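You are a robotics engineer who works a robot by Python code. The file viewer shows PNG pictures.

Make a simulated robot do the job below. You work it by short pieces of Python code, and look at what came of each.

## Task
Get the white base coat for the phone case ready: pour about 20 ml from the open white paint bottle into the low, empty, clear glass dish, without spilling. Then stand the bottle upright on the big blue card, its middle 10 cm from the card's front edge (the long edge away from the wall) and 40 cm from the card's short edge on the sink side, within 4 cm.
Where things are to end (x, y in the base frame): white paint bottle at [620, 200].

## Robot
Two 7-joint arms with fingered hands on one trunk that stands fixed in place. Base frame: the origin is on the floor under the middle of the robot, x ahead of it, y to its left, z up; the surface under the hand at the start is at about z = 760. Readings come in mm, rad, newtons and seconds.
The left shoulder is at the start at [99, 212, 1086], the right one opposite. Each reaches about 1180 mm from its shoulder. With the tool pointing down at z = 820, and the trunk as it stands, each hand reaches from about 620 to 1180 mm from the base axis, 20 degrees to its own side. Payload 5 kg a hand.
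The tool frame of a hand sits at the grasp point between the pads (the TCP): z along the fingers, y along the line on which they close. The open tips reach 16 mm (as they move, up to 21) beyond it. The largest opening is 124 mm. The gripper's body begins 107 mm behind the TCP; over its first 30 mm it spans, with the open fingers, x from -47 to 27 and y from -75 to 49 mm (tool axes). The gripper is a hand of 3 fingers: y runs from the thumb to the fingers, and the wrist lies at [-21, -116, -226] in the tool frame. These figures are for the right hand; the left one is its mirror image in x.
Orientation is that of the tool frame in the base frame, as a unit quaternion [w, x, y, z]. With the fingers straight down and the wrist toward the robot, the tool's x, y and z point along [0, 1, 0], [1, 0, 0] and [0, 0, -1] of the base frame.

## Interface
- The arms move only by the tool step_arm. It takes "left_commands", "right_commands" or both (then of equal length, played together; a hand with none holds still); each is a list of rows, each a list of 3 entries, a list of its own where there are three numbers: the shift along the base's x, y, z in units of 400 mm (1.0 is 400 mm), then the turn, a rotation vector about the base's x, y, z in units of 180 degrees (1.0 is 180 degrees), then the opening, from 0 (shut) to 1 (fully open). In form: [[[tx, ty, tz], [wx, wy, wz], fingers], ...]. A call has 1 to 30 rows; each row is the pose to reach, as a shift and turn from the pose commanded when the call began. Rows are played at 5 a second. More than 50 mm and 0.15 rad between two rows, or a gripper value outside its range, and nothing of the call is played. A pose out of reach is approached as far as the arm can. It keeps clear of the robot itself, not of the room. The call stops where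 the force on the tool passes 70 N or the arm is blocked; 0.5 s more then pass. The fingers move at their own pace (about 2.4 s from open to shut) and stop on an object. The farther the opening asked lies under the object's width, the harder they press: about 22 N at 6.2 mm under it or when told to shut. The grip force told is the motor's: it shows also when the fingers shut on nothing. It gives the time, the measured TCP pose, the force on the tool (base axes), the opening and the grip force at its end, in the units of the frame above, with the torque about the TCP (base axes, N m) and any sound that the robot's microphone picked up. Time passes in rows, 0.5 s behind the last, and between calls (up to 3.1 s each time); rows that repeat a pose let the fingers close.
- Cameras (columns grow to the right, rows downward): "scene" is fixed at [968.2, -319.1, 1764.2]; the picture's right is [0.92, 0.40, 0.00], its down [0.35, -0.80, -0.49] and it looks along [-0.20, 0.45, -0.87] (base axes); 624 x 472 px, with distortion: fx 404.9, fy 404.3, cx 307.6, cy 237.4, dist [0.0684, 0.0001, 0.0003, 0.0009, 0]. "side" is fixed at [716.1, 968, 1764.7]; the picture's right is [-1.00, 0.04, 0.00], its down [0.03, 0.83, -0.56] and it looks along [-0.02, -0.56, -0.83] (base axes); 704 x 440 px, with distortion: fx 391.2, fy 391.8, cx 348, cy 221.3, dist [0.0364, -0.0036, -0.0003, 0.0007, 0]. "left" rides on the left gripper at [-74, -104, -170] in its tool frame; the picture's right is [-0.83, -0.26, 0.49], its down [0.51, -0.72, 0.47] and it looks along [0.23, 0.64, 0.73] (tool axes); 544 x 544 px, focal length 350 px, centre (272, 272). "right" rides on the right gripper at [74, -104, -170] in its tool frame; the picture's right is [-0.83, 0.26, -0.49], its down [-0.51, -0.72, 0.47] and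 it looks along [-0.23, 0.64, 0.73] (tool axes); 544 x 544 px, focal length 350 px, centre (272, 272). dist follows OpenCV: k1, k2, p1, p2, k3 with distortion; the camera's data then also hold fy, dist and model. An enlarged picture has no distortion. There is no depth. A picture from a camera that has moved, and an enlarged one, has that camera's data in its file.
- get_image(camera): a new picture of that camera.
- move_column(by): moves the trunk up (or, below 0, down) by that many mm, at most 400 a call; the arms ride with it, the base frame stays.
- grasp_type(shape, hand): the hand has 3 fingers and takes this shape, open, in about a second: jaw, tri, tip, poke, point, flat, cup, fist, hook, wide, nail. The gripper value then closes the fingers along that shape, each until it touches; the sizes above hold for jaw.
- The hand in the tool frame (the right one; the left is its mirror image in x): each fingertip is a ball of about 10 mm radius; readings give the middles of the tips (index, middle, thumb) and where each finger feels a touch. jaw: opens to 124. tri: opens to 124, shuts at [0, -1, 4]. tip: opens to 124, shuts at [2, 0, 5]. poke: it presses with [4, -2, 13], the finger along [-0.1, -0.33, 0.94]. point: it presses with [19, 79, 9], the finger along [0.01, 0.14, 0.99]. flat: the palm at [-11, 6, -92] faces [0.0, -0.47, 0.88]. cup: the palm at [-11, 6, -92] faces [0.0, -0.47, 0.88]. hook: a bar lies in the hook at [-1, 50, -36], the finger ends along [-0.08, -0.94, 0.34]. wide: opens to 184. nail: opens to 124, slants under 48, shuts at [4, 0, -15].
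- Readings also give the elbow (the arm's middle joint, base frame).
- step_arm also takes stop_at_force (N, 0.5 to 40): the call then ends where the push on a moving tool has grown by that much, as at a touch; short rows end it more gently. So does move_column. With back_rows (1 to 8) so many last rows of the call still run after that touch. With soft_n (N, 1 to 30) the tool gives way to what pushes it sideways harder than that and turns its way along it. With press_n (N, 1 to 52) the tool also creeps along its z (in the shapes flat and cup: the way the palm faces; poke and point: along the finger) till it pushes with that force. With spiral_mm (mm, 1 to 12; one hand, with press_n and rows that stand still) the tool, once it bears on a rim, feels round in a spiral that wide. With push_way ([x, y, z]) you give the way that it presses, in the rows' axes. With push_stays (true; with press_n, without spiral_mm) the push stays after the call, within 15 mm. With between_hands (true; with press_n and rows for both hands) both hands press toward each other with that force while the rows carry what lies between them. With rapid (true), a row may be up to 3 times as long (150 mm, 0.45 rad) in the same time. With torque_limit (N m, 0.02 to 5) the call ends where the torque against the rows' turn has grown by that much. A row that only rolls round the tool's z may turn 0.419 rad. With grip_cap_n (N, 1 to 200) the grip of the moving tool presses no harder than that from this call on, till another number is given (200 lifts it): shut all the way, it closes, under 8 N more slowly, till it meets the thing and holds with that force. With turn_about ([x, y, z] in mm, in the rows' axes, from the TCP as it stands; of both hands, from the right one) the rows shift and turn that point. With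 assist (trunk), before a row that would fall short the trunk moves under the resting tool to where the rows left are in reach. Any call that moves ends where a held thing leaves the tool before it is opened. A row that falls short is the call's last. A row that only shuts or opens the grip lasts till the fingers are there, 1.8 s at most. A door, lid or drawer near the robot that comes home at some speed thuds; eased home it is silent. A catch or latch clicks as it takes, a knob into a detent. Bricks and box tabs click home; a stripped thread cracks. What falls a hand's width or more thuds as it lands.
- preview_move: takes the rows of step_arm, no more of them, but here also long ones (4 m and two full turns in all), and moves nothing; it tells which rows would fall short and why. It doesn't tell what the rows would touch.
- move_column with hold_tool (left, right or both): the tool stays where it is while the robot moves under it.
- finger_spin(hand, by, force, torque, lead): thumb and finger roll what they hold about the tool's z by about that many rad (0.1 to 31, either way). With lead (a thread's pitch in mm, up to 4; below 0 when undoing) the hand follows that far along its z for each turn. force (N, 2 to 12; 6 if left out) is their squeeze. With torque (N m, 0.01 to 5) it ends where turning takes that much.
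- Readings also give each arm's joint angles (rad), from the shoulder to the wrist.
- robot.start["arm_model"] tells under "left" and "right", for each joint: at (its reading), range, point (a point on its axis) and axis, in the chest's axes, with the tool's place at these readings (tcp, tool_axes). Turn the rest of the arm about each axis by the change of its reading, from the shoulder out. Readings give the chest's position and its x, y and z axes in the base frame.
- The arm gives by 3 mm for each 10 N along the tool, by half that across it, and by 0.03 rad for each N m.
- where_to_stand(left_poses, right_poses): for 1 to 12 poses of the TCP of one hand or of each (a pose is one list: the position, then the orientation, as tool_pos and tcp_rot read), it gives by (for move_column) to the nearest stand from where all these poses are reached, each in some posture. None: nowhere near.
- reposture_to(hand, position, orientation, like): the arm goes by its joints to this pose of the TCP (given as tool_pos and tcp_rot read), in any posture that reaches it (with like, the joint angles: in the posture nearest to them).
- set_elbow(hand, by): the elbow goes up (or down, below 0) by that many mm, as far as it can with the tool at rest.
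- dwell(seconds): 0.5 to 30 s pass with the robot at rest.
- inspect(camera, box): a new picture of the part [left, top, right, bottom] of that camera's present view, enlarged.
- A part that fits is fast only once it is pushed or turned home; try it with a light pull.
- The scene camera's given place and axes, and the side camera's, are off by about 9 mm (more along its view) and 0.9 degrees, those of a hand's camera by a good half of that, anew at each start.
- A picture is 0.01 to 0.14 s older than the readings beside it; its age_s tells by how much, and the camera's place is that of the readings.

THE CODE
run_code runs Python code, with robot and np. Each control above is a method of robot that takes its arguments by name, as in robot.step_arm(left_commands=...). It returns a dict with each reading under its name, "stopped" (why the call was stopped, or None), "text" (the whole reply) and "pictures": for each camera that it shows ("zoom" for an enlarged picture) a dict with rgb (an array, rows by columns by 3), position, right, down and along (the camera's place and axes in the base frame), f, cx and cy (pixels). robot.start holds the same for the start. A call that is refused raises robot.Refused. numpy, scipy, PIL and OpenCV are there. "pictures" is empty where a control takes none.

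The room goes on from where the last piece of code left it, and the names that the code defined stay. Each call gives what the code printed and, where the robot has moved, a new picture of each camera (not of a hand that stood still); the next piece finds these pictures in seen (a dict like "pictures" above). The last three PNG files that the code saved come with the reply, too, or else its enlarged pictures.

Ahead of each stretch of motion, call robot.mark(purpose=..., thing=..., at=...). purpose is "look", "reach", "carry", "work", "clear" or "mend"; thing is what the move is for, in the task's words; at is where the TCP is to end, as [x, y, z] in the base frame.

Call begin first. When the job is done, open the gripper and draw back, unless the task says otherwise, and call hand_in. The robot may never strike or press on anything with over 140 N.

Request:
begin()

```text
The code runs in /workdir/runs/start0.
time: 0.0
left_tool_pos: [662.6, 549.0, 1065.0]
left_tcp_rot: [-0.001, 0.707, 0.707, 0.0]
left_wrist_force: [-0.2, 0.2, -0.3]
left_wrist_torque: [-0.02, 0.02, 0.03]
left_finger_gap: 123.5
left_grip_force: 0.0
left_shape: jaw
left_fingertips: [[-8.9, 70.4, 3.6], [15.7, 71.1, 5.1], [-0.3, -71.6, 1.6]]
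left_joint angles: [1.368, 1.216, -0.033, 1.855, 1.246, -1.726, 0.283]
left_elbow: [237.9, 662.1, 984.8]
right_tool_pos: [766.7, -134.1, 1051.3]
right_tcp_rot: [0.0, 0.708, 0.706, 0.0]
right_wrist_force: [-0.3, -0.1, -0.2]
right_wrist_torque: [0.0, 0.0, -0.01]
right_finger_gap: 123.6
right_grip_force: 0.1
right_shape: jaw
right_fingertips: [[8.9, 71.4, 4.0], [-16.4, 71.7, 4.9], [-0.1, -71.6, 1.9]]
right_joint angles: [2.061, 0.703, -0.958, 1.922, -2.105, 1.787, -2.166]
right_elbow: [481.7, -497.2, 1055.0]
trunk travel left (down, up): [-275.0, 288.0]
chest position: [83.2, -0.5, 1098.2]
chest axes: [[0.8074, -0.0002, -0.59], [0.0002, 1.0, 0.0], [0.59, -0.0001, 0.8074]]
at 0 s; pictures: scene, right, left, side
```

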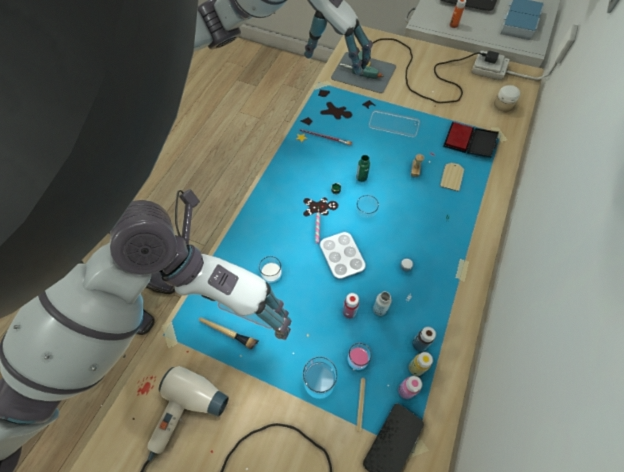

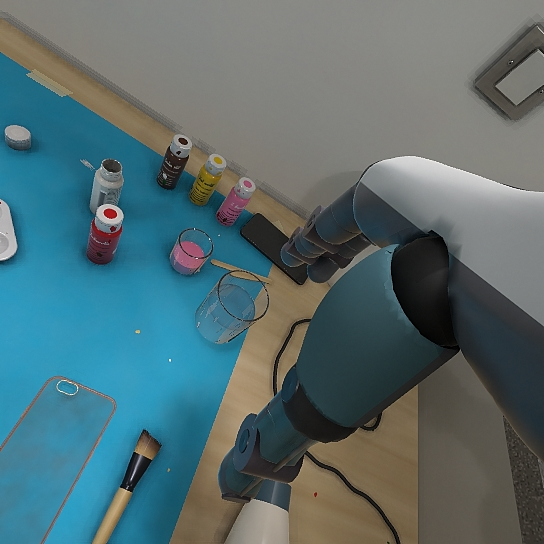

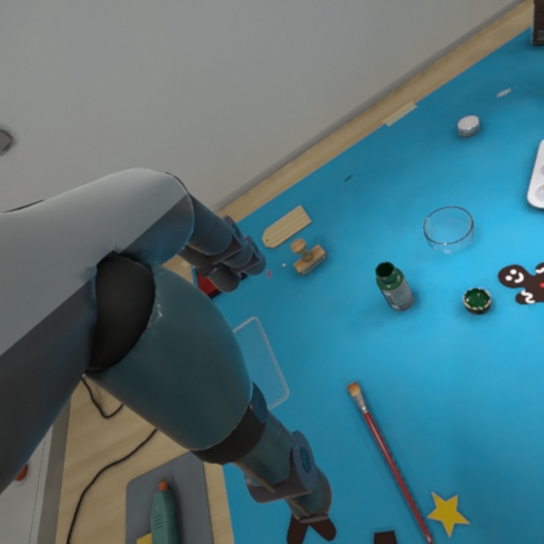

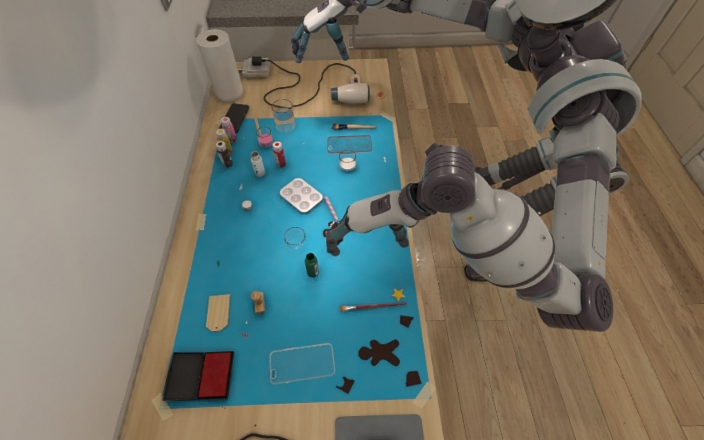

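```python
import numpy as np, cv2
from PIL import Image
S=robot.start
print(S.keys())
for k,p in S['pictures'].items():
    print(k,{a:(b if a!='rgb' else b.shape) for a,b in p.items()})
print(S['arm_model'])
def save(p,name): Image.fromarray(p['rgb']).save(name)
z1=robot.inspect(camera='scene',box=[320,250,450,350])
print(z1['text'])
z2=robot.inspect(camera='side',box=[210,110,330,220])
z3=robot.inspect(camera='right',box=[50,120,190,280])
print({a:(b if a!='rgb' else b.shape) for a,b in z3['pictures']['zoom'].items()})
```

```text
dict_keys(['stopped', 'text', 'time', 'left_tool_pos', 'left_tcp_rot', 'left_wrist_force', 'left_wrist_torque', 'left_finger_gap', 'left_grip_force', 'left_shape', 'left_fingertips', 'left_joint angles', 'left_elbow', 'right_tool_pos', 'right_tcp_rot', 'right_wrist_force', 'right_wrist_torque', 'right_finger_gap', 'right_grip_force', 'right_shape', 'right_fingertips', 'right_joint angles', 'right_elbow', 'trunk travel left (down, up)', 'chest position', 'chest axes', 'pictures', 'arm_model'])
scene {'position': array([ 968.2, -319.1, 1764.2]), 'right': array([0.915 , 0.4034, 0.    ]), 'down': array([ 0.3514, -0.797 , -0.4913]), 'along': array([-0.1982,  0.4495, -0.871 ]), 'f': 404.9, 'cx': 307.6, 'cy': 237.4, 'fy': 404.3, 'dist': array([0.0684, 0.0001, 0.0003, 0.0009, 0.    ]), 'model': 'radial', 'age_s': 0.093, 'rgb': (472, 624, 3)}
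right {'position': array([ 662. ,  -62.2, 1219.9]), 'right': array([ 0.2612, -0.8297,  0.4933]), 'down': array([-0.7209, -0.5075, -0.4719]), 'along': array([ 0.6419, -0.2323, -0.7307]), 'f': 350.5, 'cx': 272.0, 'cy': 272.0, 'age_s': 0.106, 'rgb': (544, 544, 3)}
left {'position': array([ 558.9,  474.9, 1236.1]), 'right': array([-0.2602, -0.8309, -0.492 ]), 'down': array([-0.7221,  0.5057, -0.4721]), 'along': array([ 0.641 ,  0.2324, -0.7315]), 'f': 350.5, 'cx': 272.0, 'cy': 272.0, 'age_s': 0.112, 'rgb': (544, 544, 3)}
side {'position': array([ 716.1,  968. , 1764.7]), 'right': array([-0.9994,  0.0356,  0.    ]), 'down': array([ 0.0294,  0.8252, -0.564 ]), 'along': array([-0.0201, -0.5637, -0.8258]), 'f': 391.2, 'cx': 348.0, 'cy': 221.3, 'fy': 391.8, 'dist': array([ 0.0364, -0.0036, -0.0003,  0.0007,  0.    ]), 'model': 'radial', 'age_s': 0.111, 'rgb': (440, 704, 3)}
{'left': {'at': [1.36834, 1.21615, -0.03368, 1.85616, 1.24686, -1.72665, 0.28257], 'range': [[-1.15192, 2.96706], [-0.40143, 2.56563], [-2.56563, 2.56563], [0.03491, 2.51327], [-2.86234, 2.86234], [-2.00713, 2.00713], [-3.00197, 3.00197]], 'point': [[20.0, 127.9, 0.0], [20.0, 211.7, 0.0], [68.8, 346.3, -10.0], [191.0, 659.9, 1.5], [223.0, 653.3, 143.6], [261.0, 570.6, 429.8], [313.7, 570.6, 413.9]], 'axis': [[0.0, -1.0, 0.0], [0.201, 0.0, 0.9796], [-0.3401, -0.9378, 0.0698], [0.9114, -0.347, -0.2213], [-0.1267, 0.2751, -0.953], [-0.0811, -0.9604, -0.2665], [-0.957, 0.0003, 0.2901]], 'slides': [False, False, False, False, False, False, False], 'tcp': [487.5, 549.2, 316.0], 'tool_axes': [[0.0002, 1.0, -0.0003], [0.8076, 0.0, 0.5897], [0.5897, -0.0004, -0.8076]]}, 'right': {'at': [2.06071, 0.70267, -0.95871, 1.92196, -2.10522, 1.78739, -2.16578], 'range': [[-1.15192, 2.96706], [-0.40143, 2.56563], [-2.56563, 2.56563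], [0.03491, 2.51327], [-2.86234, 2.86234], [-2.00713, 2.00713], [-3.00197, 3.00197]], 'point': [[20.0, -128.0, 0.0], [20.0, -211.7, 0.0], [116.6, -304.5, 51.5], [349.2, -498.4, 198.9], [367.7, -398.2, 303.2], [353.5, -155.4, 479.3], [406.1, -155.4, 463.4]], 'axis': [[0.0, -1.0, 0.0], [0.4705, 0.0, -0.8824], [0.6734, -0.6462, 0.3591], [-0.7127, -0.4385, 0.5475], [-0.0473, 0.8088, 0.5862], [-0.2392, 0.5607, -0.7928], [0.9573, -0.0002, -0.289]], 'slides': [False, False, False, False, False, False, False], 'tcp': [580.1, -134.1, 365.7], 'tool_axes': [[0.0002, 1.0, 0.0001], [0.8069, -0.0003, 0.5907], [0.5907, -0.0001, -0.8069]]}}
4.73 times; it has an f, cx and cy of its own
{'position': array([ 662. ,  -62.2, 1219.9]), 'right': array([ 0.2612, -0.8297,  0.4933]), 'down': array([-0.7209, -0.5075, -0.4719]), 'along': array([ 0.6419, -0.2323, -0.7307]), 'f': 1191.8, 'cx': 788.8, 'cy': 516.8, 'age_s': 0.106, 'rgb': (544, 544, 3)}
at 0 s; pictures: 002_zoom.png, 003_zoom.png, 004_zoom.png
```

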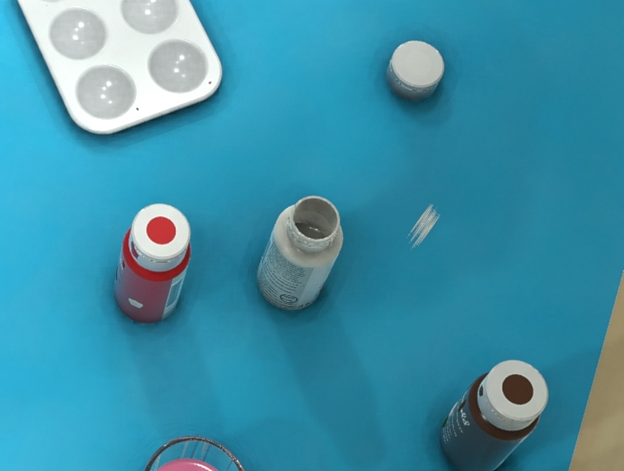

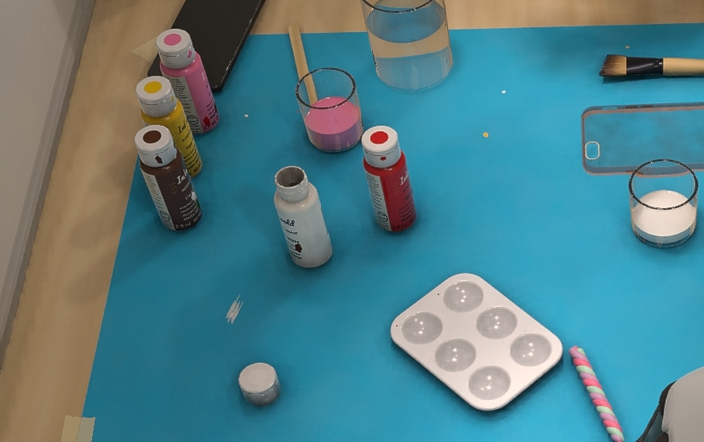

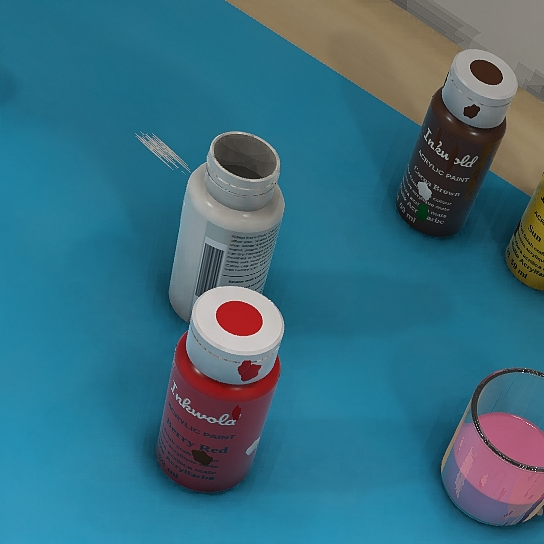

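```python
def ray(p,u,v):
    if 'dist' in p and p.get('dist') is not None:
        K=np.array([[p['f'],0,p['cx']],[0,p.get('fy',p['f']),p['cy']],[0,0,1]])
        x,y=cv2.undistortPoints(np.array([[[u,v]]],float),K,np.array(p['dist'],float))[0,0]
    else:
        x=(u-p['cx'])/p['f'];y=(v-p['cy'])/p.get('fy',p['f'])
    d=np.array(p['right'])*x+np.array(p['down'])*y+np.array(p['along'])
    return np.array(p['position'],float),d/np.linalg.norm(d)
def onz(p,u,v,z=760):
    o,d=ray(p,u,v);return o+d*(z-o[2])/d[2]
def proj(p,X):
    X=np.atleast_2d(np.array(X,float))-p['position']
    c=np.stack([X@p['right'],X@p['down'],X@p['along']],1)
    x=c[:,0]/c[:,2];y=c[:,1]/c[:,2]
    if p.get('dist') is not None:
        k1,k2,p1,p2,k3=p['dist'];r2=x*x+y*y;k=1+k1*r2+k2*r2**2+k3*r2**3
        x,y=x*k+2*p1*x*y+p2*(r2+2*x*x),y*k+p1*(r2+2*y*y)+2*p2*x*y
    return np.stack([x*p['f']+p['cx'],y*p.get('fy',p['f'])+p['cy']],1)
def tri(rs):
    A=np.zeros((3,3));b=np.zeros(3)
    for o,d in rs:
        M=np.eye(3)-np.outer(d,d);A+=M;b+=M@o
    X=np.linalg.solve(A,b)
    return X,[round(float(np.linalg.norm(np.cross(X-o,d))),1) for o,d in rs]
Z={}
def zoom(name,cam,box):
    r=robot.inspect(camera=cam,box=box);Z[name]=r['pictures']['zoom'];return Z[name]
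Z['sc_b']=z1['pictures']['zoom'];Z['si_b']=z2['pictures']['zoom'];Z['r_b']=z3['pictures']['zoom']
zoom('sc_d','scene',[310,145,414,224])
zoom('si_d','side',[240,210,358,284])
zoom('l_d','left',[370,180,510,320])
```

```text
at 0 s; pictures: 005_zoom.png, 006_zoom.png, 007_zoom.png
```

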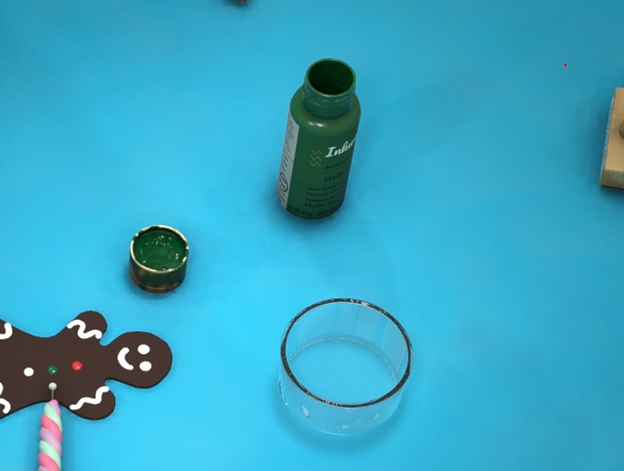

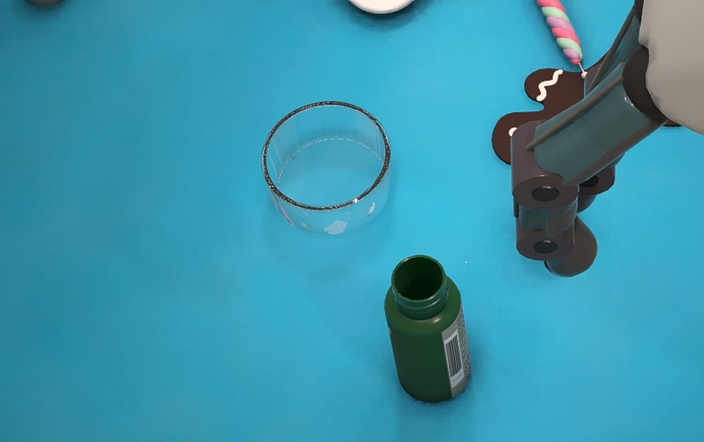

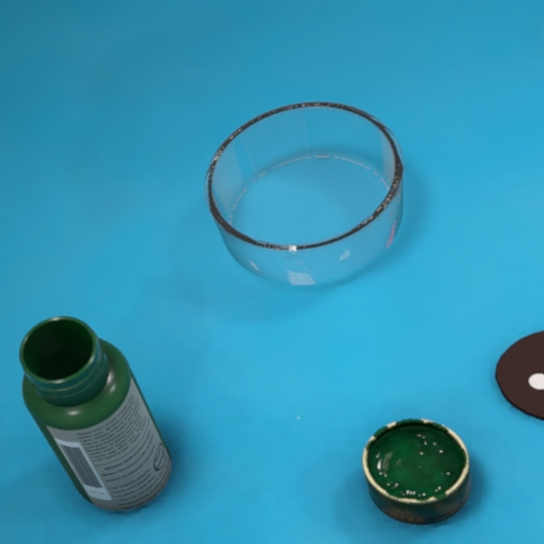

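```python
P=S['pictures']
print('white mouth',tri([ray(Z['sc_b'],316,217),ray(Z['si_b'],290.5,177),ray(Z['r_b'],244.5,156)]))
print('red top',tri([ray(Z['sc_b'],161,230),ray(Z['si_b'],380.5,138),ray(Z['r_b'],239.5,318)]))
print('brown top',tri([ray(Z['sc_b'],517,389),ray(Z['si_b'],152,136.5),ray(Z['r_b'],486,72)]))
print('dish',tri([ray(Z['sc_d'],346,353),ray(Z['si_d'],326.5,155.5),ray(Z['l_d'],305,175.5)]))
print('green',tri([ray(Z['sc_d'],330.5,77.5),ray(Z['si_d'],419,278),ray(Z['l_d'],59,349)]))
for n,(a,b) in dict(c1=((170,335),(391,116)),c2=((313,88),(435,399)),c3=((501,135),(161,409)),c4=((421,446),(221,118))).items():
    print(n,onz(P['scene'],*a),onz(P['side'],*b))
for k in ['scene','side']:
    im=Image.fromarray(P[k]['rgb']);im.resize((im.width*2,im.height*2),Image.LANCZOS).save(f'{k}2.png')
```

```text
white mouth (array([989.87018654,  75.16759426, 855.02055755]), [5.9, 8.7, 4.8])
red top (array([921.25264486,  36.9681424 , 857.45502048]), [5.3, 9.0, 5.2])
brown top (array([1104.90384729,   29.14769876,  859.14425374]), [6.3, 9.1, 4.3])
dish (array([854.97178666, 351.71570625, 791.08316055]), [6.0, 5.0, 1.2])
green (array([801.74084247, 457.76628551, 854.24296942]), [4.9, 4.2, 1.1])
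c1 [ 539.41751553 -193.47770969  760.        ] [ 511.50364975 -194.66517597  760.        ]
c2 [510.56770792 765.97393672 760.        ] [504.8065664  795.94363408 760.        ]
c3 [1159.66342115  802.22814275  760.        ] [1143.82183143  792.56079347  760.        ]
c4 [1173.86378164 -177.25320627  760.        ] [1153.04565896 -204.81173179  760.        ]
at 0 s; pictures: scene2.png, side2.png
```

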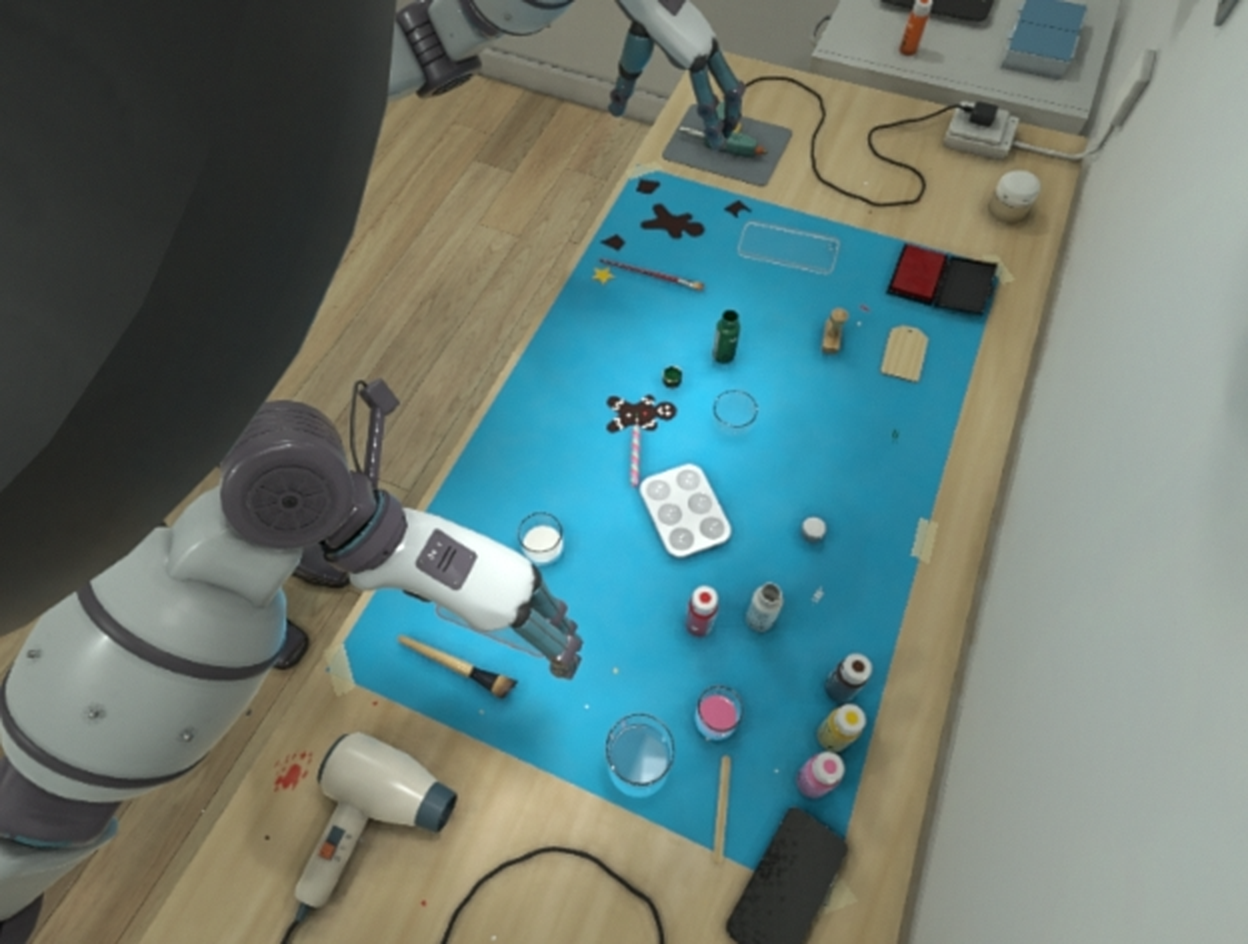

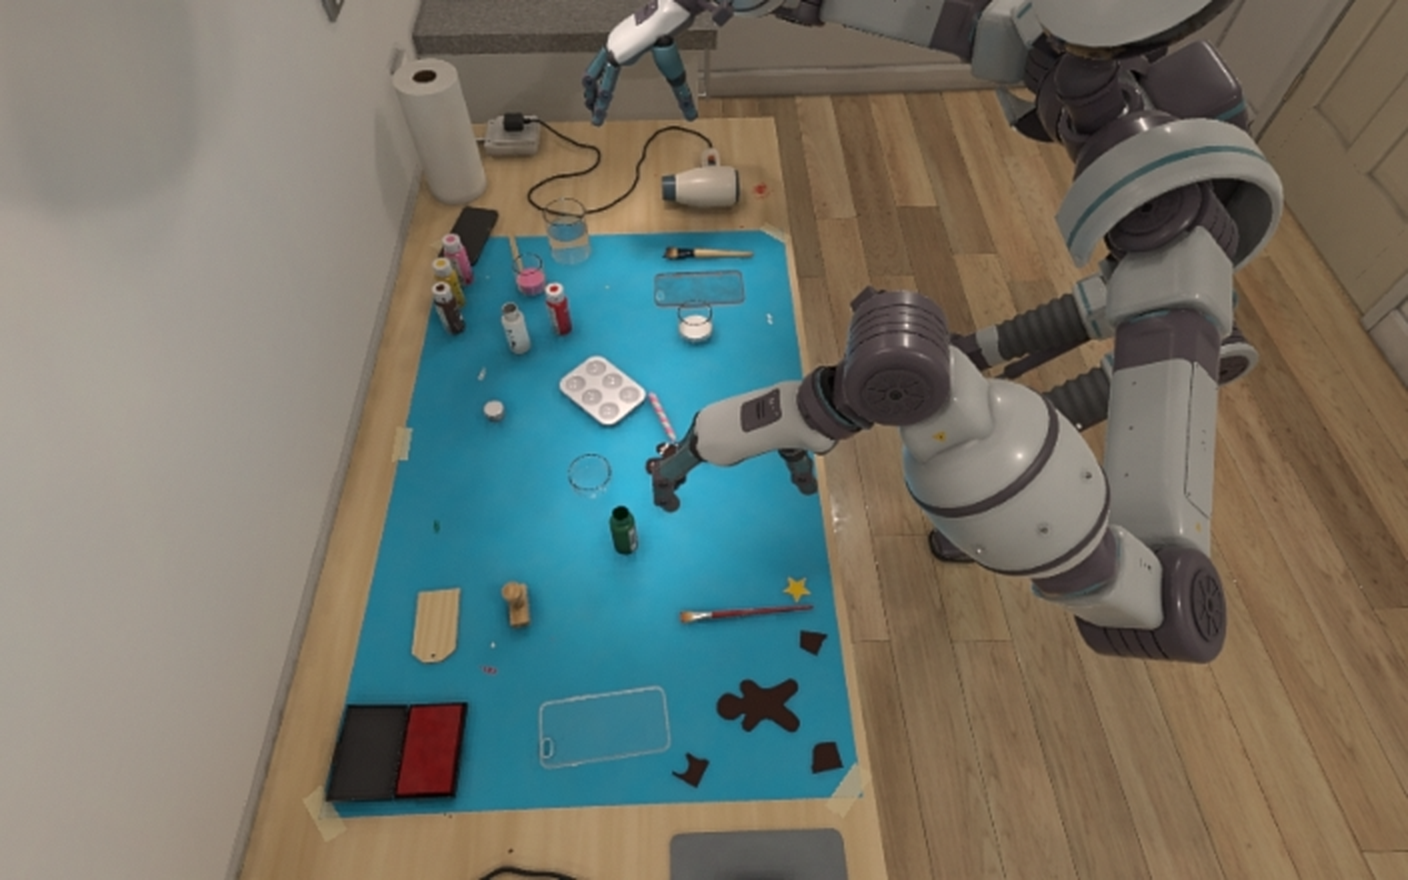

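```python
feat={'star':onz(P['side'],398.3,294.3),'smear':onz(P['side'],241,187.3),'gsmear':onz(P['side'],218.3,263),'speck_y':onz(P['side'],303.3,143.8),
 'speck_w':onz(P['side'],306.7,128.4),'cap':onz(P['side'],247,204,778),'speck_s':onz(P['side'],246.3,322.5),'taghole':onz(P['side'],216.5,328,763),
 'ginger':onz(P['scene'],333,205.5,764),'pinktop':onz(P['si_b'] if 0 else Z['si_b'],174,40,858),'speck_b':onz(P['scene'],241,356),'speck_p':onz(P['scene'],388.3,385.5)}
FZ={}
tiles=[]
for n,X in feat.items():
    row=[]
    for c in ['scene','side','left','right']:
        uv=proj(P[c],X)[0];H,W=P[c]['rgb'].shape[:2]
        dep=(X-P[c]['position'])@P[c]['along']
        if dep>0 and 3<uv[0]<W-3 and 3<uv[1]<H-3:
            w,h=W/6,H/6
            l=min(max(uv[0]-w/2,0),W-w);t=min(max(uv[1]-h/2,0),H-h)
            p=robot.inspect(camera=c,box=[int(l),int(t),int(l+w),int(t+h)])['pictures']['zoom']
            q=proj(p,X)[0]
            x0=int(q[0])-100;y0=int(q[1])-100
            pad=np.pad(p['rgb'],((200,200),(200,200),(0,0)))
            crop=pad[y0+200:y0+400,x0+200:x0+400].copy()
            pp=dict(p);pp['rgb']=crop;pp['cx']=p['cx']-x0;pp['cy']=p['cy']-y0
            FZ[n,c]=pp
            crop=crop.copy()
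        else: crop=np.zeros((200,200,3),np.uint8)
        cv2.putText(crop,n+' '+c,(2,12),0,0.4,(255,255,0),1)
        row.append(crop)
    tiles.append(np.hstack(row))
for i in range(3): Image.fromarray(np.vstack(tiles[4*i:4*i+4])).save(f'feat{i}.png')
```

```text
at 0 s; pictures: feat0.png, feat1.png, feat2.png
```

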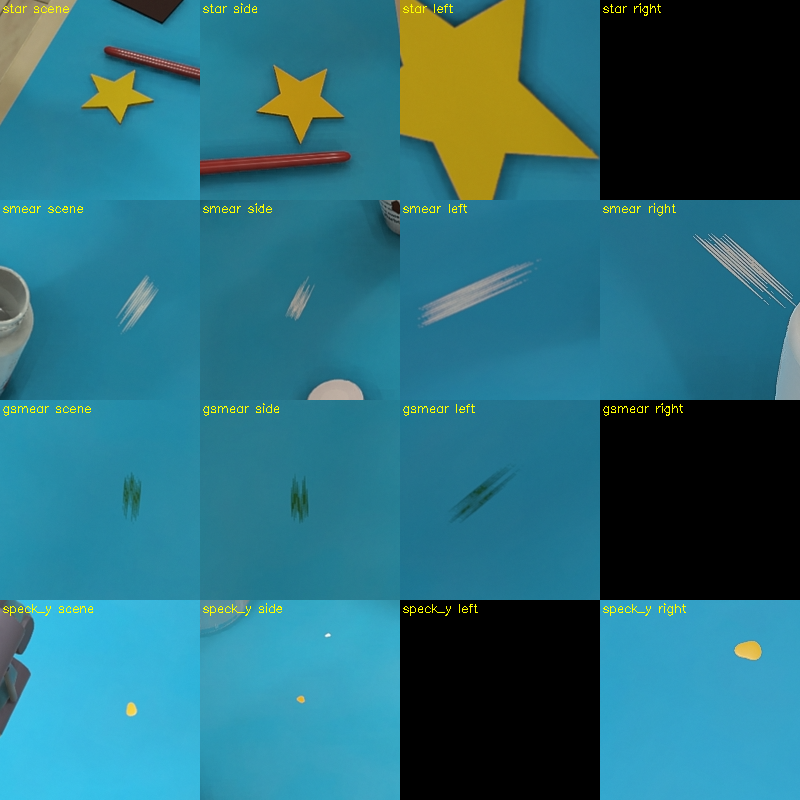

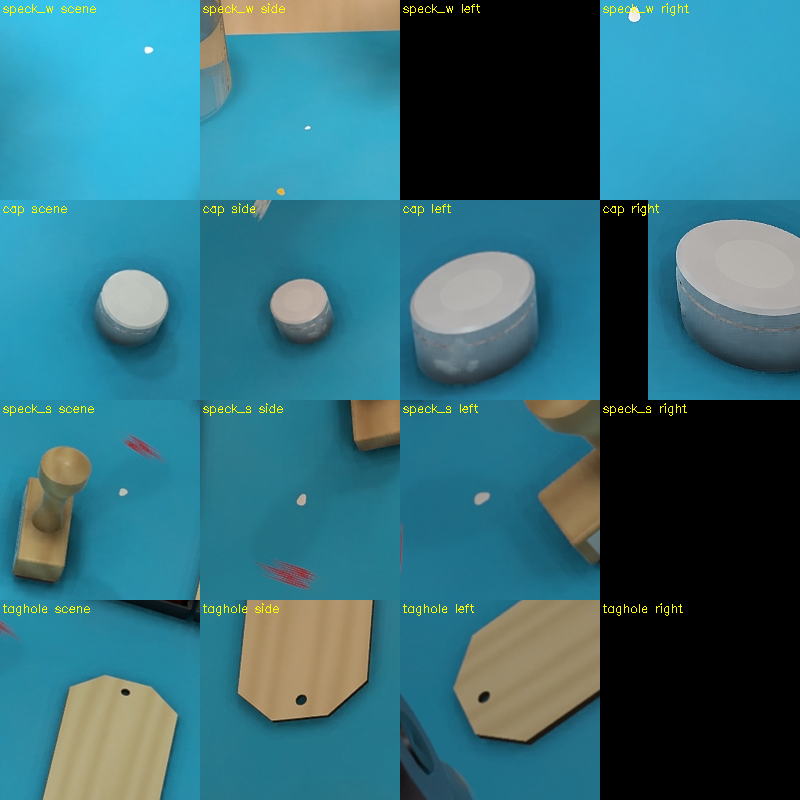

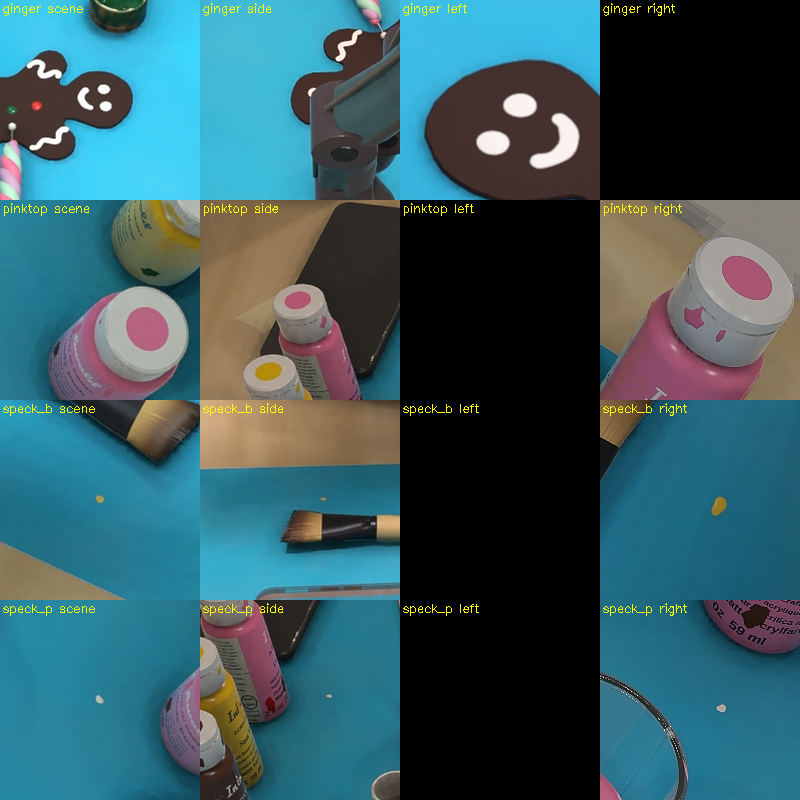

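```python
from scipy.spatial.transform import Rotation as Rot
from scipy.optimize import least_squares
def Rq(q): return Rot.from_quat([q[1],q[2],q[3],q[0]]).as_matrix()
obs=[] # name, cam, pic, uv, sigma(px)
def add(n,d,s=1.5,key=None):
    for c,uv in d.items(): obs.append((n,c,FZ[key or n,c],uv,s))
add('star',dict(scene=(117.5,95.5),side=(100.5,102)));add('star',dict(left=(63,93)),5)
add('smear',dict(scene=(138,104),side=(100,100),left=(76,93),right=(146,70)),3)
add('gsmear',dict(scene=(132,96),side=(100,98),left=(85,93)),2.5)
add('speck_y',dict(scene=(131.5,109),side=(101,99.5),right=(148,50.5)))
add('speck_w',dict(scene=(148.5,49.5),side=(107.5,127.7),right=(34,15)))
add('cap',dict(scene=(135,99),side=(100,99),left=(72,92),right=(154,67)))
add('speck_s',dict(scene=(123,92),side=(101.5,99.5),left=(82,98)))
add('taghole',dict(scene=(125.5,92),side=(101,99.5),left=(84,96.5)))
add('pinktop',dict(scene=(147,128),side=(97.5,100),right=(146,77)))
add('speck_b',dict(scene=(99.5,99),side=(123.5,99),right=(119,106)))
add('speck_p',dict(scene=(99.5,99.5),side=(129,96),right=(121.5,108)))
add('eye1',dict(scene=(103,89),left=(92.5,142.5)),key='ginger')
add('eye2',dict(scene=(104.5,105),left=(119.5,105.5)),key='ginger')
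for n,l in dict(wm=[('scene','sc_b',316,217),('side','si_b',290.5,177),('right','r_b',244.5,156)],
  red=[('scene','sc_b',161,230),('side','si_b',380.5,138),('right','r_b',239.5,318)],
  brown=[('scene','sc_b',517,389),('side','si_b',152,136.5),('right','r_b',486,72)],
  dish=[('scene','sc_d',346,353),('side','si_d',326.5,155.5),('left','l_d',305,175.5)],
  green=[('scene','sc_d',330.5,77.5),('side','si_d',419,278),('left','l_d',59,349)]).items():
    for c,k,u,v in l: obs.append((n,c,Z[k],(u,v),1.5))
flat=['smear','gsmear','speck_y','speck_w','speck_s','speck_b','speck_p']
cams=['scene','side','left','right']
def corr(p,c6):
    # correction in the camera's own axes
    A=np.stack([p['right'],p['down'],p['along']],1)
    A2=A@Rot.from_rotvec(c6[3:]).as_matrix()
    q=dict(p);q['position']=np.array(p['position'])+A@c6[:3];q['right'],q['down'],q['along']=A2.T
    return q
known={}
def bundle():
    names=sorted({o[0] for o in obs})
    X0=[]
    for n in names:
        rs=[ray(o[2],*o[3]) for o in obs if o[0]==n]
        X0.append(known[n][0] if n in known else tri(rs)[0])
    def f(x):
        C=x[:24].reshape(4,6);X=x[25:].reshape(-1,3);r=[]
        for n,c,p,uv,s in obs:
            r+=list((proj(corr(p,C[cams.index(c)]),X[names.index(n)])[0]-uv)/s)
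        for i,c in enumerate(cams):
            k=1 if i<2 else .55
            r+=list(C[i,:3]/(np.array([4.5,4.5,7])*k))+list(C[i,3:]/(np.radians(.55)*k))
        for n in flat: r.append((X[names.index(n)][2]-x[24])/.4)
        for n,(Xk,s) in known.items(): r+=list((X[names.index(n)]-Xk)/s)
        r.append((x[24]-761)/3)
        return np.array(r)
    sol=least_squares(f,np.r_[np.zeros(24),761,np.ravel(X0)],x_scale='jac')
    C={c:sol.x[6*i:6*i+6] for i,c in enumerate(cams)}
    X=dict(zip(names,sol.x[25:].reshape(-1,3)))
    cov=np.linalg.inv(sol.jac.T@sol.jac);sd=np.sqrt(np.diag(cov))
    return C,X,sol.x[24],sol,dict(zip(names,sd[25:].reshape(-1,3)))
C,X,zt,sol,sd=bundle()
np.set_printoptions(precision=2,suppress=True,linewidth=150)
print('cost',sol.cost,len(sol.fun),'zt',zt)
for c in cams: print(c,C[c][:3],np.degrees(C[c][3:]))
for n in X: print(n,X[n],sd[n])
tiles=[]
for hand in ['left','right']:
    R=Rq(S[hand+'_tcp_rot']);T=np.array(S[hand+'_tool_pos'])
    tips=T+np.array(S[hand+'_fingertips'])@R.T
    row=[]
    for c in ['scene','side']:
        uv=proj(P[c],tips.mean(0)*0+T)[0];H,W=P[c]['rgb'].shape[:2];w,h=W/5,H/5
        l=min(max(uv[0]-w/2,0),W-w);t=min(max(uv[1]-h/2,0),H-h)
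        p=robot.inspect(camera=c,box=[int(l),int(t),int(l+w),int(t+h)])['pictures']['zoom'];Z[hand,c]=p
        im=p['rgb'].copy();q=corr(p,C[c])
        for tp in tips:
            u=proj(q,tp)[0];r=10*q['f']/((tp-q['position'])@q['along'])
            cv2.circle(im,(int(u[0]*16),int(u[1]*16)),int(r*16),(255,255,0),1,cv2.LINE_AA,4)
        row.append(im[:440])
    tiles.append(np.hstack(row))
Image.fromarray(np.vstack(tiles)).save('tips.png')
```

```text
cost 6.9972778584140265 140 zt 761.0951217700213
scene [1.02 1.37 2.56] [ 0.02 -0.23  0.33]
side [ 1.2   0.41 -6.59] [-0.02 -0.41 -0.04]
left [ 0.52 -1.68  1.43] [ 0.14 -0.01 -0.06]
right [-1.05  0.89 -2.12] [-0.17 -0.31  0.02]
brown [1107.43   29.56  856.46] [2.93 2.35 2.3 ]
cap [1017.29  218.82  779.82] [2.74 2.18 2.32]
dish [858.13 349.97 789.52] [2.49 2.01 2.33]
eye1 [762.04 331.83 762.27] [2.42 1.95 2.47]
eye2 [766.37 323.02 762.75] [2.42 1.95 2.46]
green [804.84 456.51 852.16] [2.4  2.02 2.2 ]
gsmear [1081.11  415.52  761.13] [3.07 2.38 2.36]
pinktop [1107.78  -86.08  856.53] [2.97 2.49 2.24]
red [922.84  37.15 856.07] [2.53 2.09 2.22]
smear [1050.04  134.35  761.14] [2.92 2.3  2.36]
speck_b [ 720.83 -170.13  761.09] [2.59 2.46 2.37]
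speck_p [1067.3   -92.1   761.15] [3.05 2.53 2.36]
speck_s [978.15 597.96 761.02] [2.89 2.51 2.35]
speck_w [ 834.83 -114.37  761.07] [2.59 2.35 2.36]
speck_y [849.5  -60.01 761.06] [2.56 2.23 2.35]
star [567.9  533.22 761.39] [2.51 2.23 2.85]
taghole [1053.84  610.43  764.11] [3.08 2.62 2.5 ]
wm [991.67  75.63 852.86] [2.65 2.15 2.24]
at 0 s; pictures: tips.png
```

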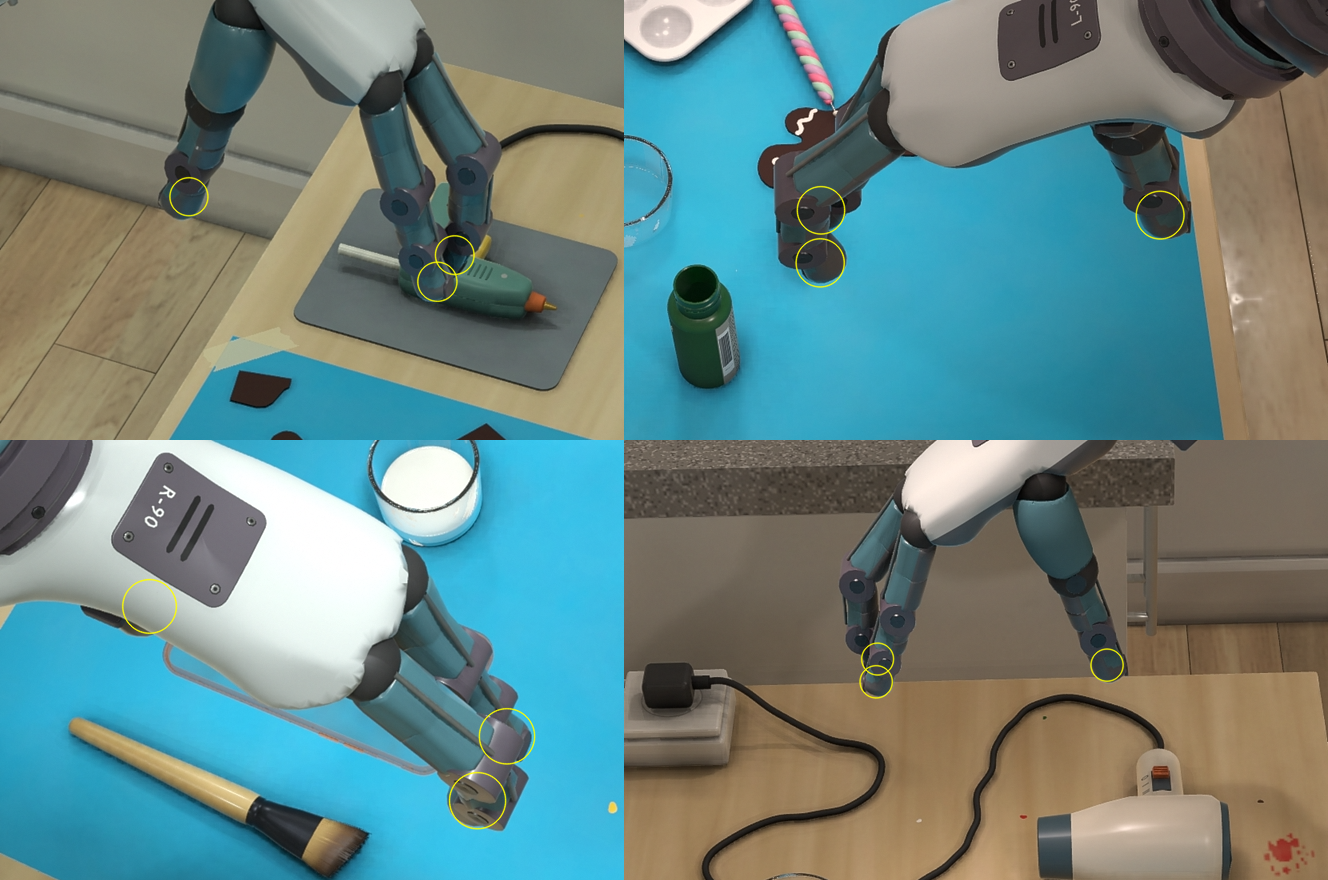

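```python
def zoom_at(c,Xw,k=6,pic=None):
    p0=pic or cur(c)
    uv=proj(corr(p0,C[c]),Xw)[0];H,W=p0['rgb'].shape[:2];w,h=W/k,H/k
    l=min(max(uv[0]-w/2,0),W-w);t=min(max(uv[1]-h/2,0),H-h)
    return robot.inspect(camera=c,box=[int(l),int(t),int(l+w),int(t+h)])['pictures']['zoom']
def cur(c):
    return robot.get_image(camera=c)['pictures'][c]
def circ(cen,r,ax=(0,0,1),n=48):
    ax=np.array(ax,float);e1=np.cross(ax,[0.3,1,0.1]);e1/=np.linalg.norm(e1);e2=np.cross(ax,e1)
    t=np.linspace(0,2*np.pi,n,endpoint=False)
    return np.array(cen)+r*(np.outer(np.cos(t),e1)+np.outer(np.sin(t),e2))
def overlay(p,c,sets,Xc=None,half=120,scale=2,col=(255,255,0)):
    q=corr(p,C[c]);im=p['rgb']
    u=proj(q,Xc)[0];x0=int(u[0])-half;y0=int(u[1])-half
    pad=np.pad(im,((600,600),(600,600),(0,0)));im=pad[y0+600:y0+600+2*half,x0+600:x0+600+2*half]
    im=cv2.resize(im,None,fx=scale,fy=scale,interpolation=cv2.INTER_CUBIC)
    for s in sets:
        for uv in proj(q,s):
            a=((uv-[x0,y0])*scale)
            cv2.circle(im,(int(a[0]),int(a[1])),1,col,-1)
    return im
B=X['wm'].copy();D=X['dish'].copy()
ZB={c:zoom_at(c,[B[0],B[1],815],6 if c!='right' else 5,P[c]) for c in ['scene','side','right']}
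sets=[circ(B,12,n=24),circ([B[0],B[1],762],17.5,n=24),circ([B[0],B[1],830],17.5,n=24)]
ims=[overlay(ZB[c],c,sets,[B[0],B[1],810],half=h,scale=480/(2*h)) for c,h in [('scene',120),('side',120),('right',160)]]
ZD={c:zoom_at(c,D,6,P[c]) for c in ['scene','side','left']}
sets=[circ(D,27,n=24),circ([D[0],D[1],764],25,n=24)]
ims2=[overlay(ZD[c],c,sets,D-[0,0,12],half=h,scale=480/(2*h)) for c,h in [('scene',120),('side',120),('left',200)]]
Image.fromarray(np.vstack([np.hstack(ims),np.hstack(ims2)])).save('fit.png')
```

```text
at 0 s; pictures: fit.png
```

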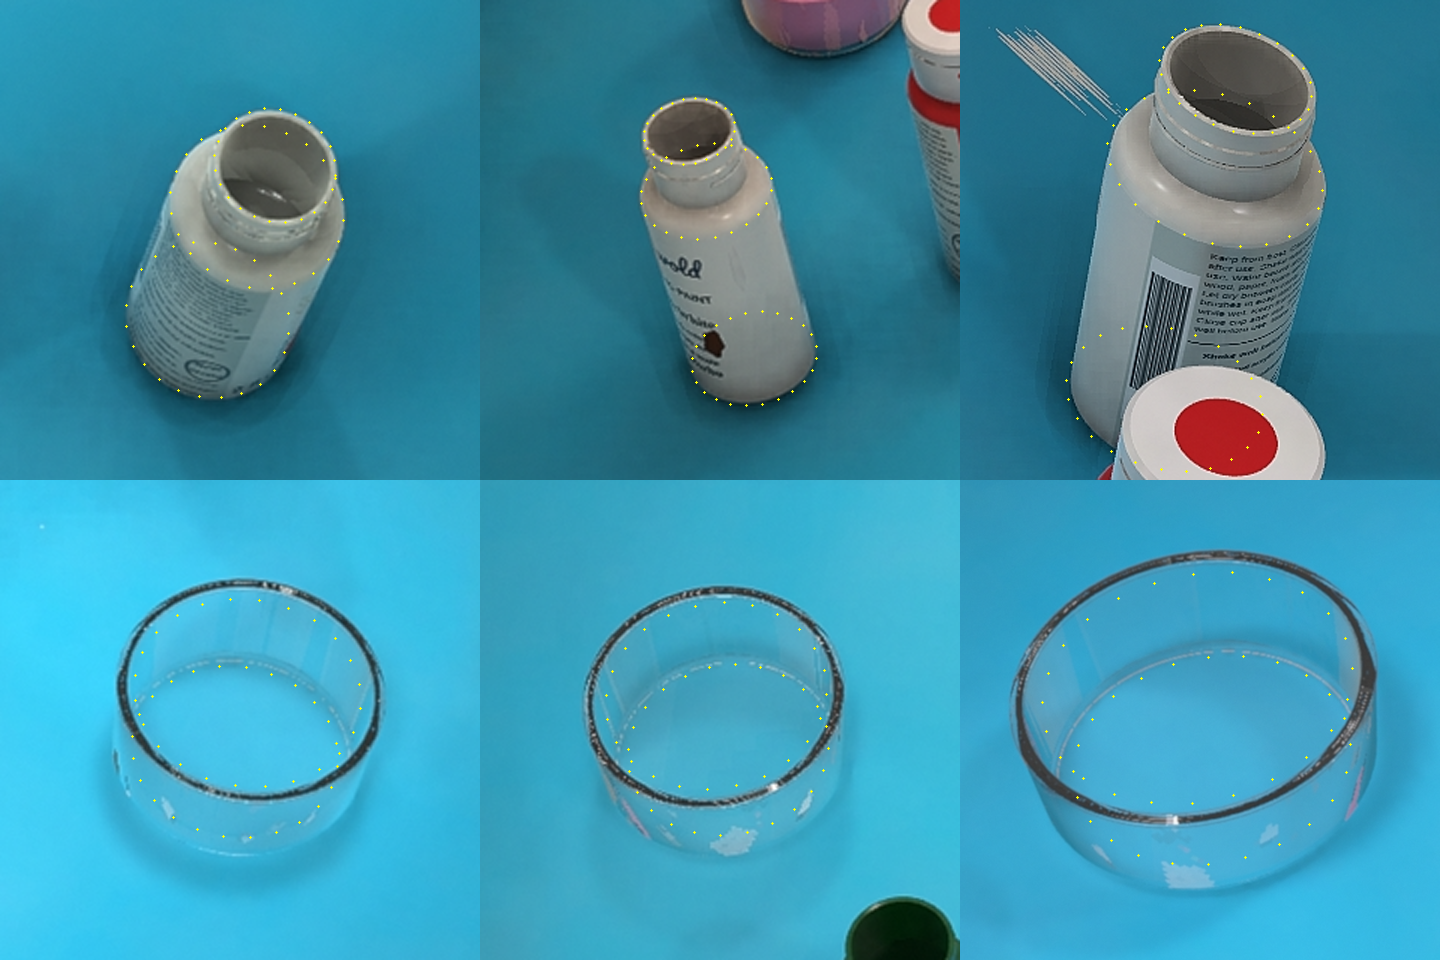

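```python
def uncrop(p,c,Xc,half,a,b,size=480):
    q=corr(p,C[c]);u=proj(q,Xc)[0];x0=int(u[0])-half;y0=int(u[1])-half;s=size/(2*half)
    return q,(a/s+x0,b/s+y0)
def hitcyl(o,d,cen,r,far=True):
    e=o[:2]-cen[:2];a=d[:2]@d[:2];b=2*e@d[:2];c=e@e-r*r
    t=(-b+(1 if far else -1)*np.sqrt(b*b-4*a*c))/(2*a);return o+t*d
for a,b in [(270,190),(283,195),(258,190),(265,178)]:
    q,uv=uncrop(ZB['scene'],'scene',[B[0],B[1],810],120,a,b)
    print(hitcyl(*ray(q,*uv),B,16.2))
# dish rim & floor rings
rim={'scene':(120,[(250,102),(121,215),(380,220),(250,318),(160,133),(345,133),(150,282),(345,290)]),
     'side':(120,[(240,111),(108,225),(359,215),(230,322),(145,145),(325,143),(135,288),(325,290)]),
     'left':(200,[(265,75),(59,235),(408,195),(213,340),(130,115),(360,110),(95,305),(350,290)])}
for c,(h,pts) in rim.items():
    W=[]
    for a,b in pts:
        q,uv=uncrop(ZD[c],c,D-[0,0,12],h,a,b);W.append(onz(q,*uv,z=D[2]))
    print(c,np.linalg.norm(np.array(W)[:,:2]-D[:2],axis=1))
ims=[]
for rr,zz in [(28,764),(29,763)]:
    sets=[circ(D,30.7,n=24),circ([D[0],D[1],zz],rr,n=36)]
    ims.append(np.hstack([overlay(ZD[c],c,sets,D-[0,0,12],half=h,scale=480/(2*h),col=(255,0,0)) for c,h in [('scene',90),('side',90),('left',180)]]))
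Image.fromarray(np.vstack(ims)).save('fit.png')
Image.fromarray(overlay(ZB['scene'],'scene',[],B,half=50,scale=8)).save('mouth.png')
```

```text
[993.64  91.71 802.6 ]
[996.44  91.11 804.06]
[991.4   91.83 799.99]
[991.73  91.83 807.26]
scene [32.22 30.35 31.45 30.12 30.22 33.95 31.62 30.88]
side [30.57 31.33 30.2  30.62 31.7  29.29 31.07 31.77]
left [31.28 31.33 29.67 30.58 31.4  29.28 31.34 29.51]
at 0 s; pictures: fit.png, mouth.png
```

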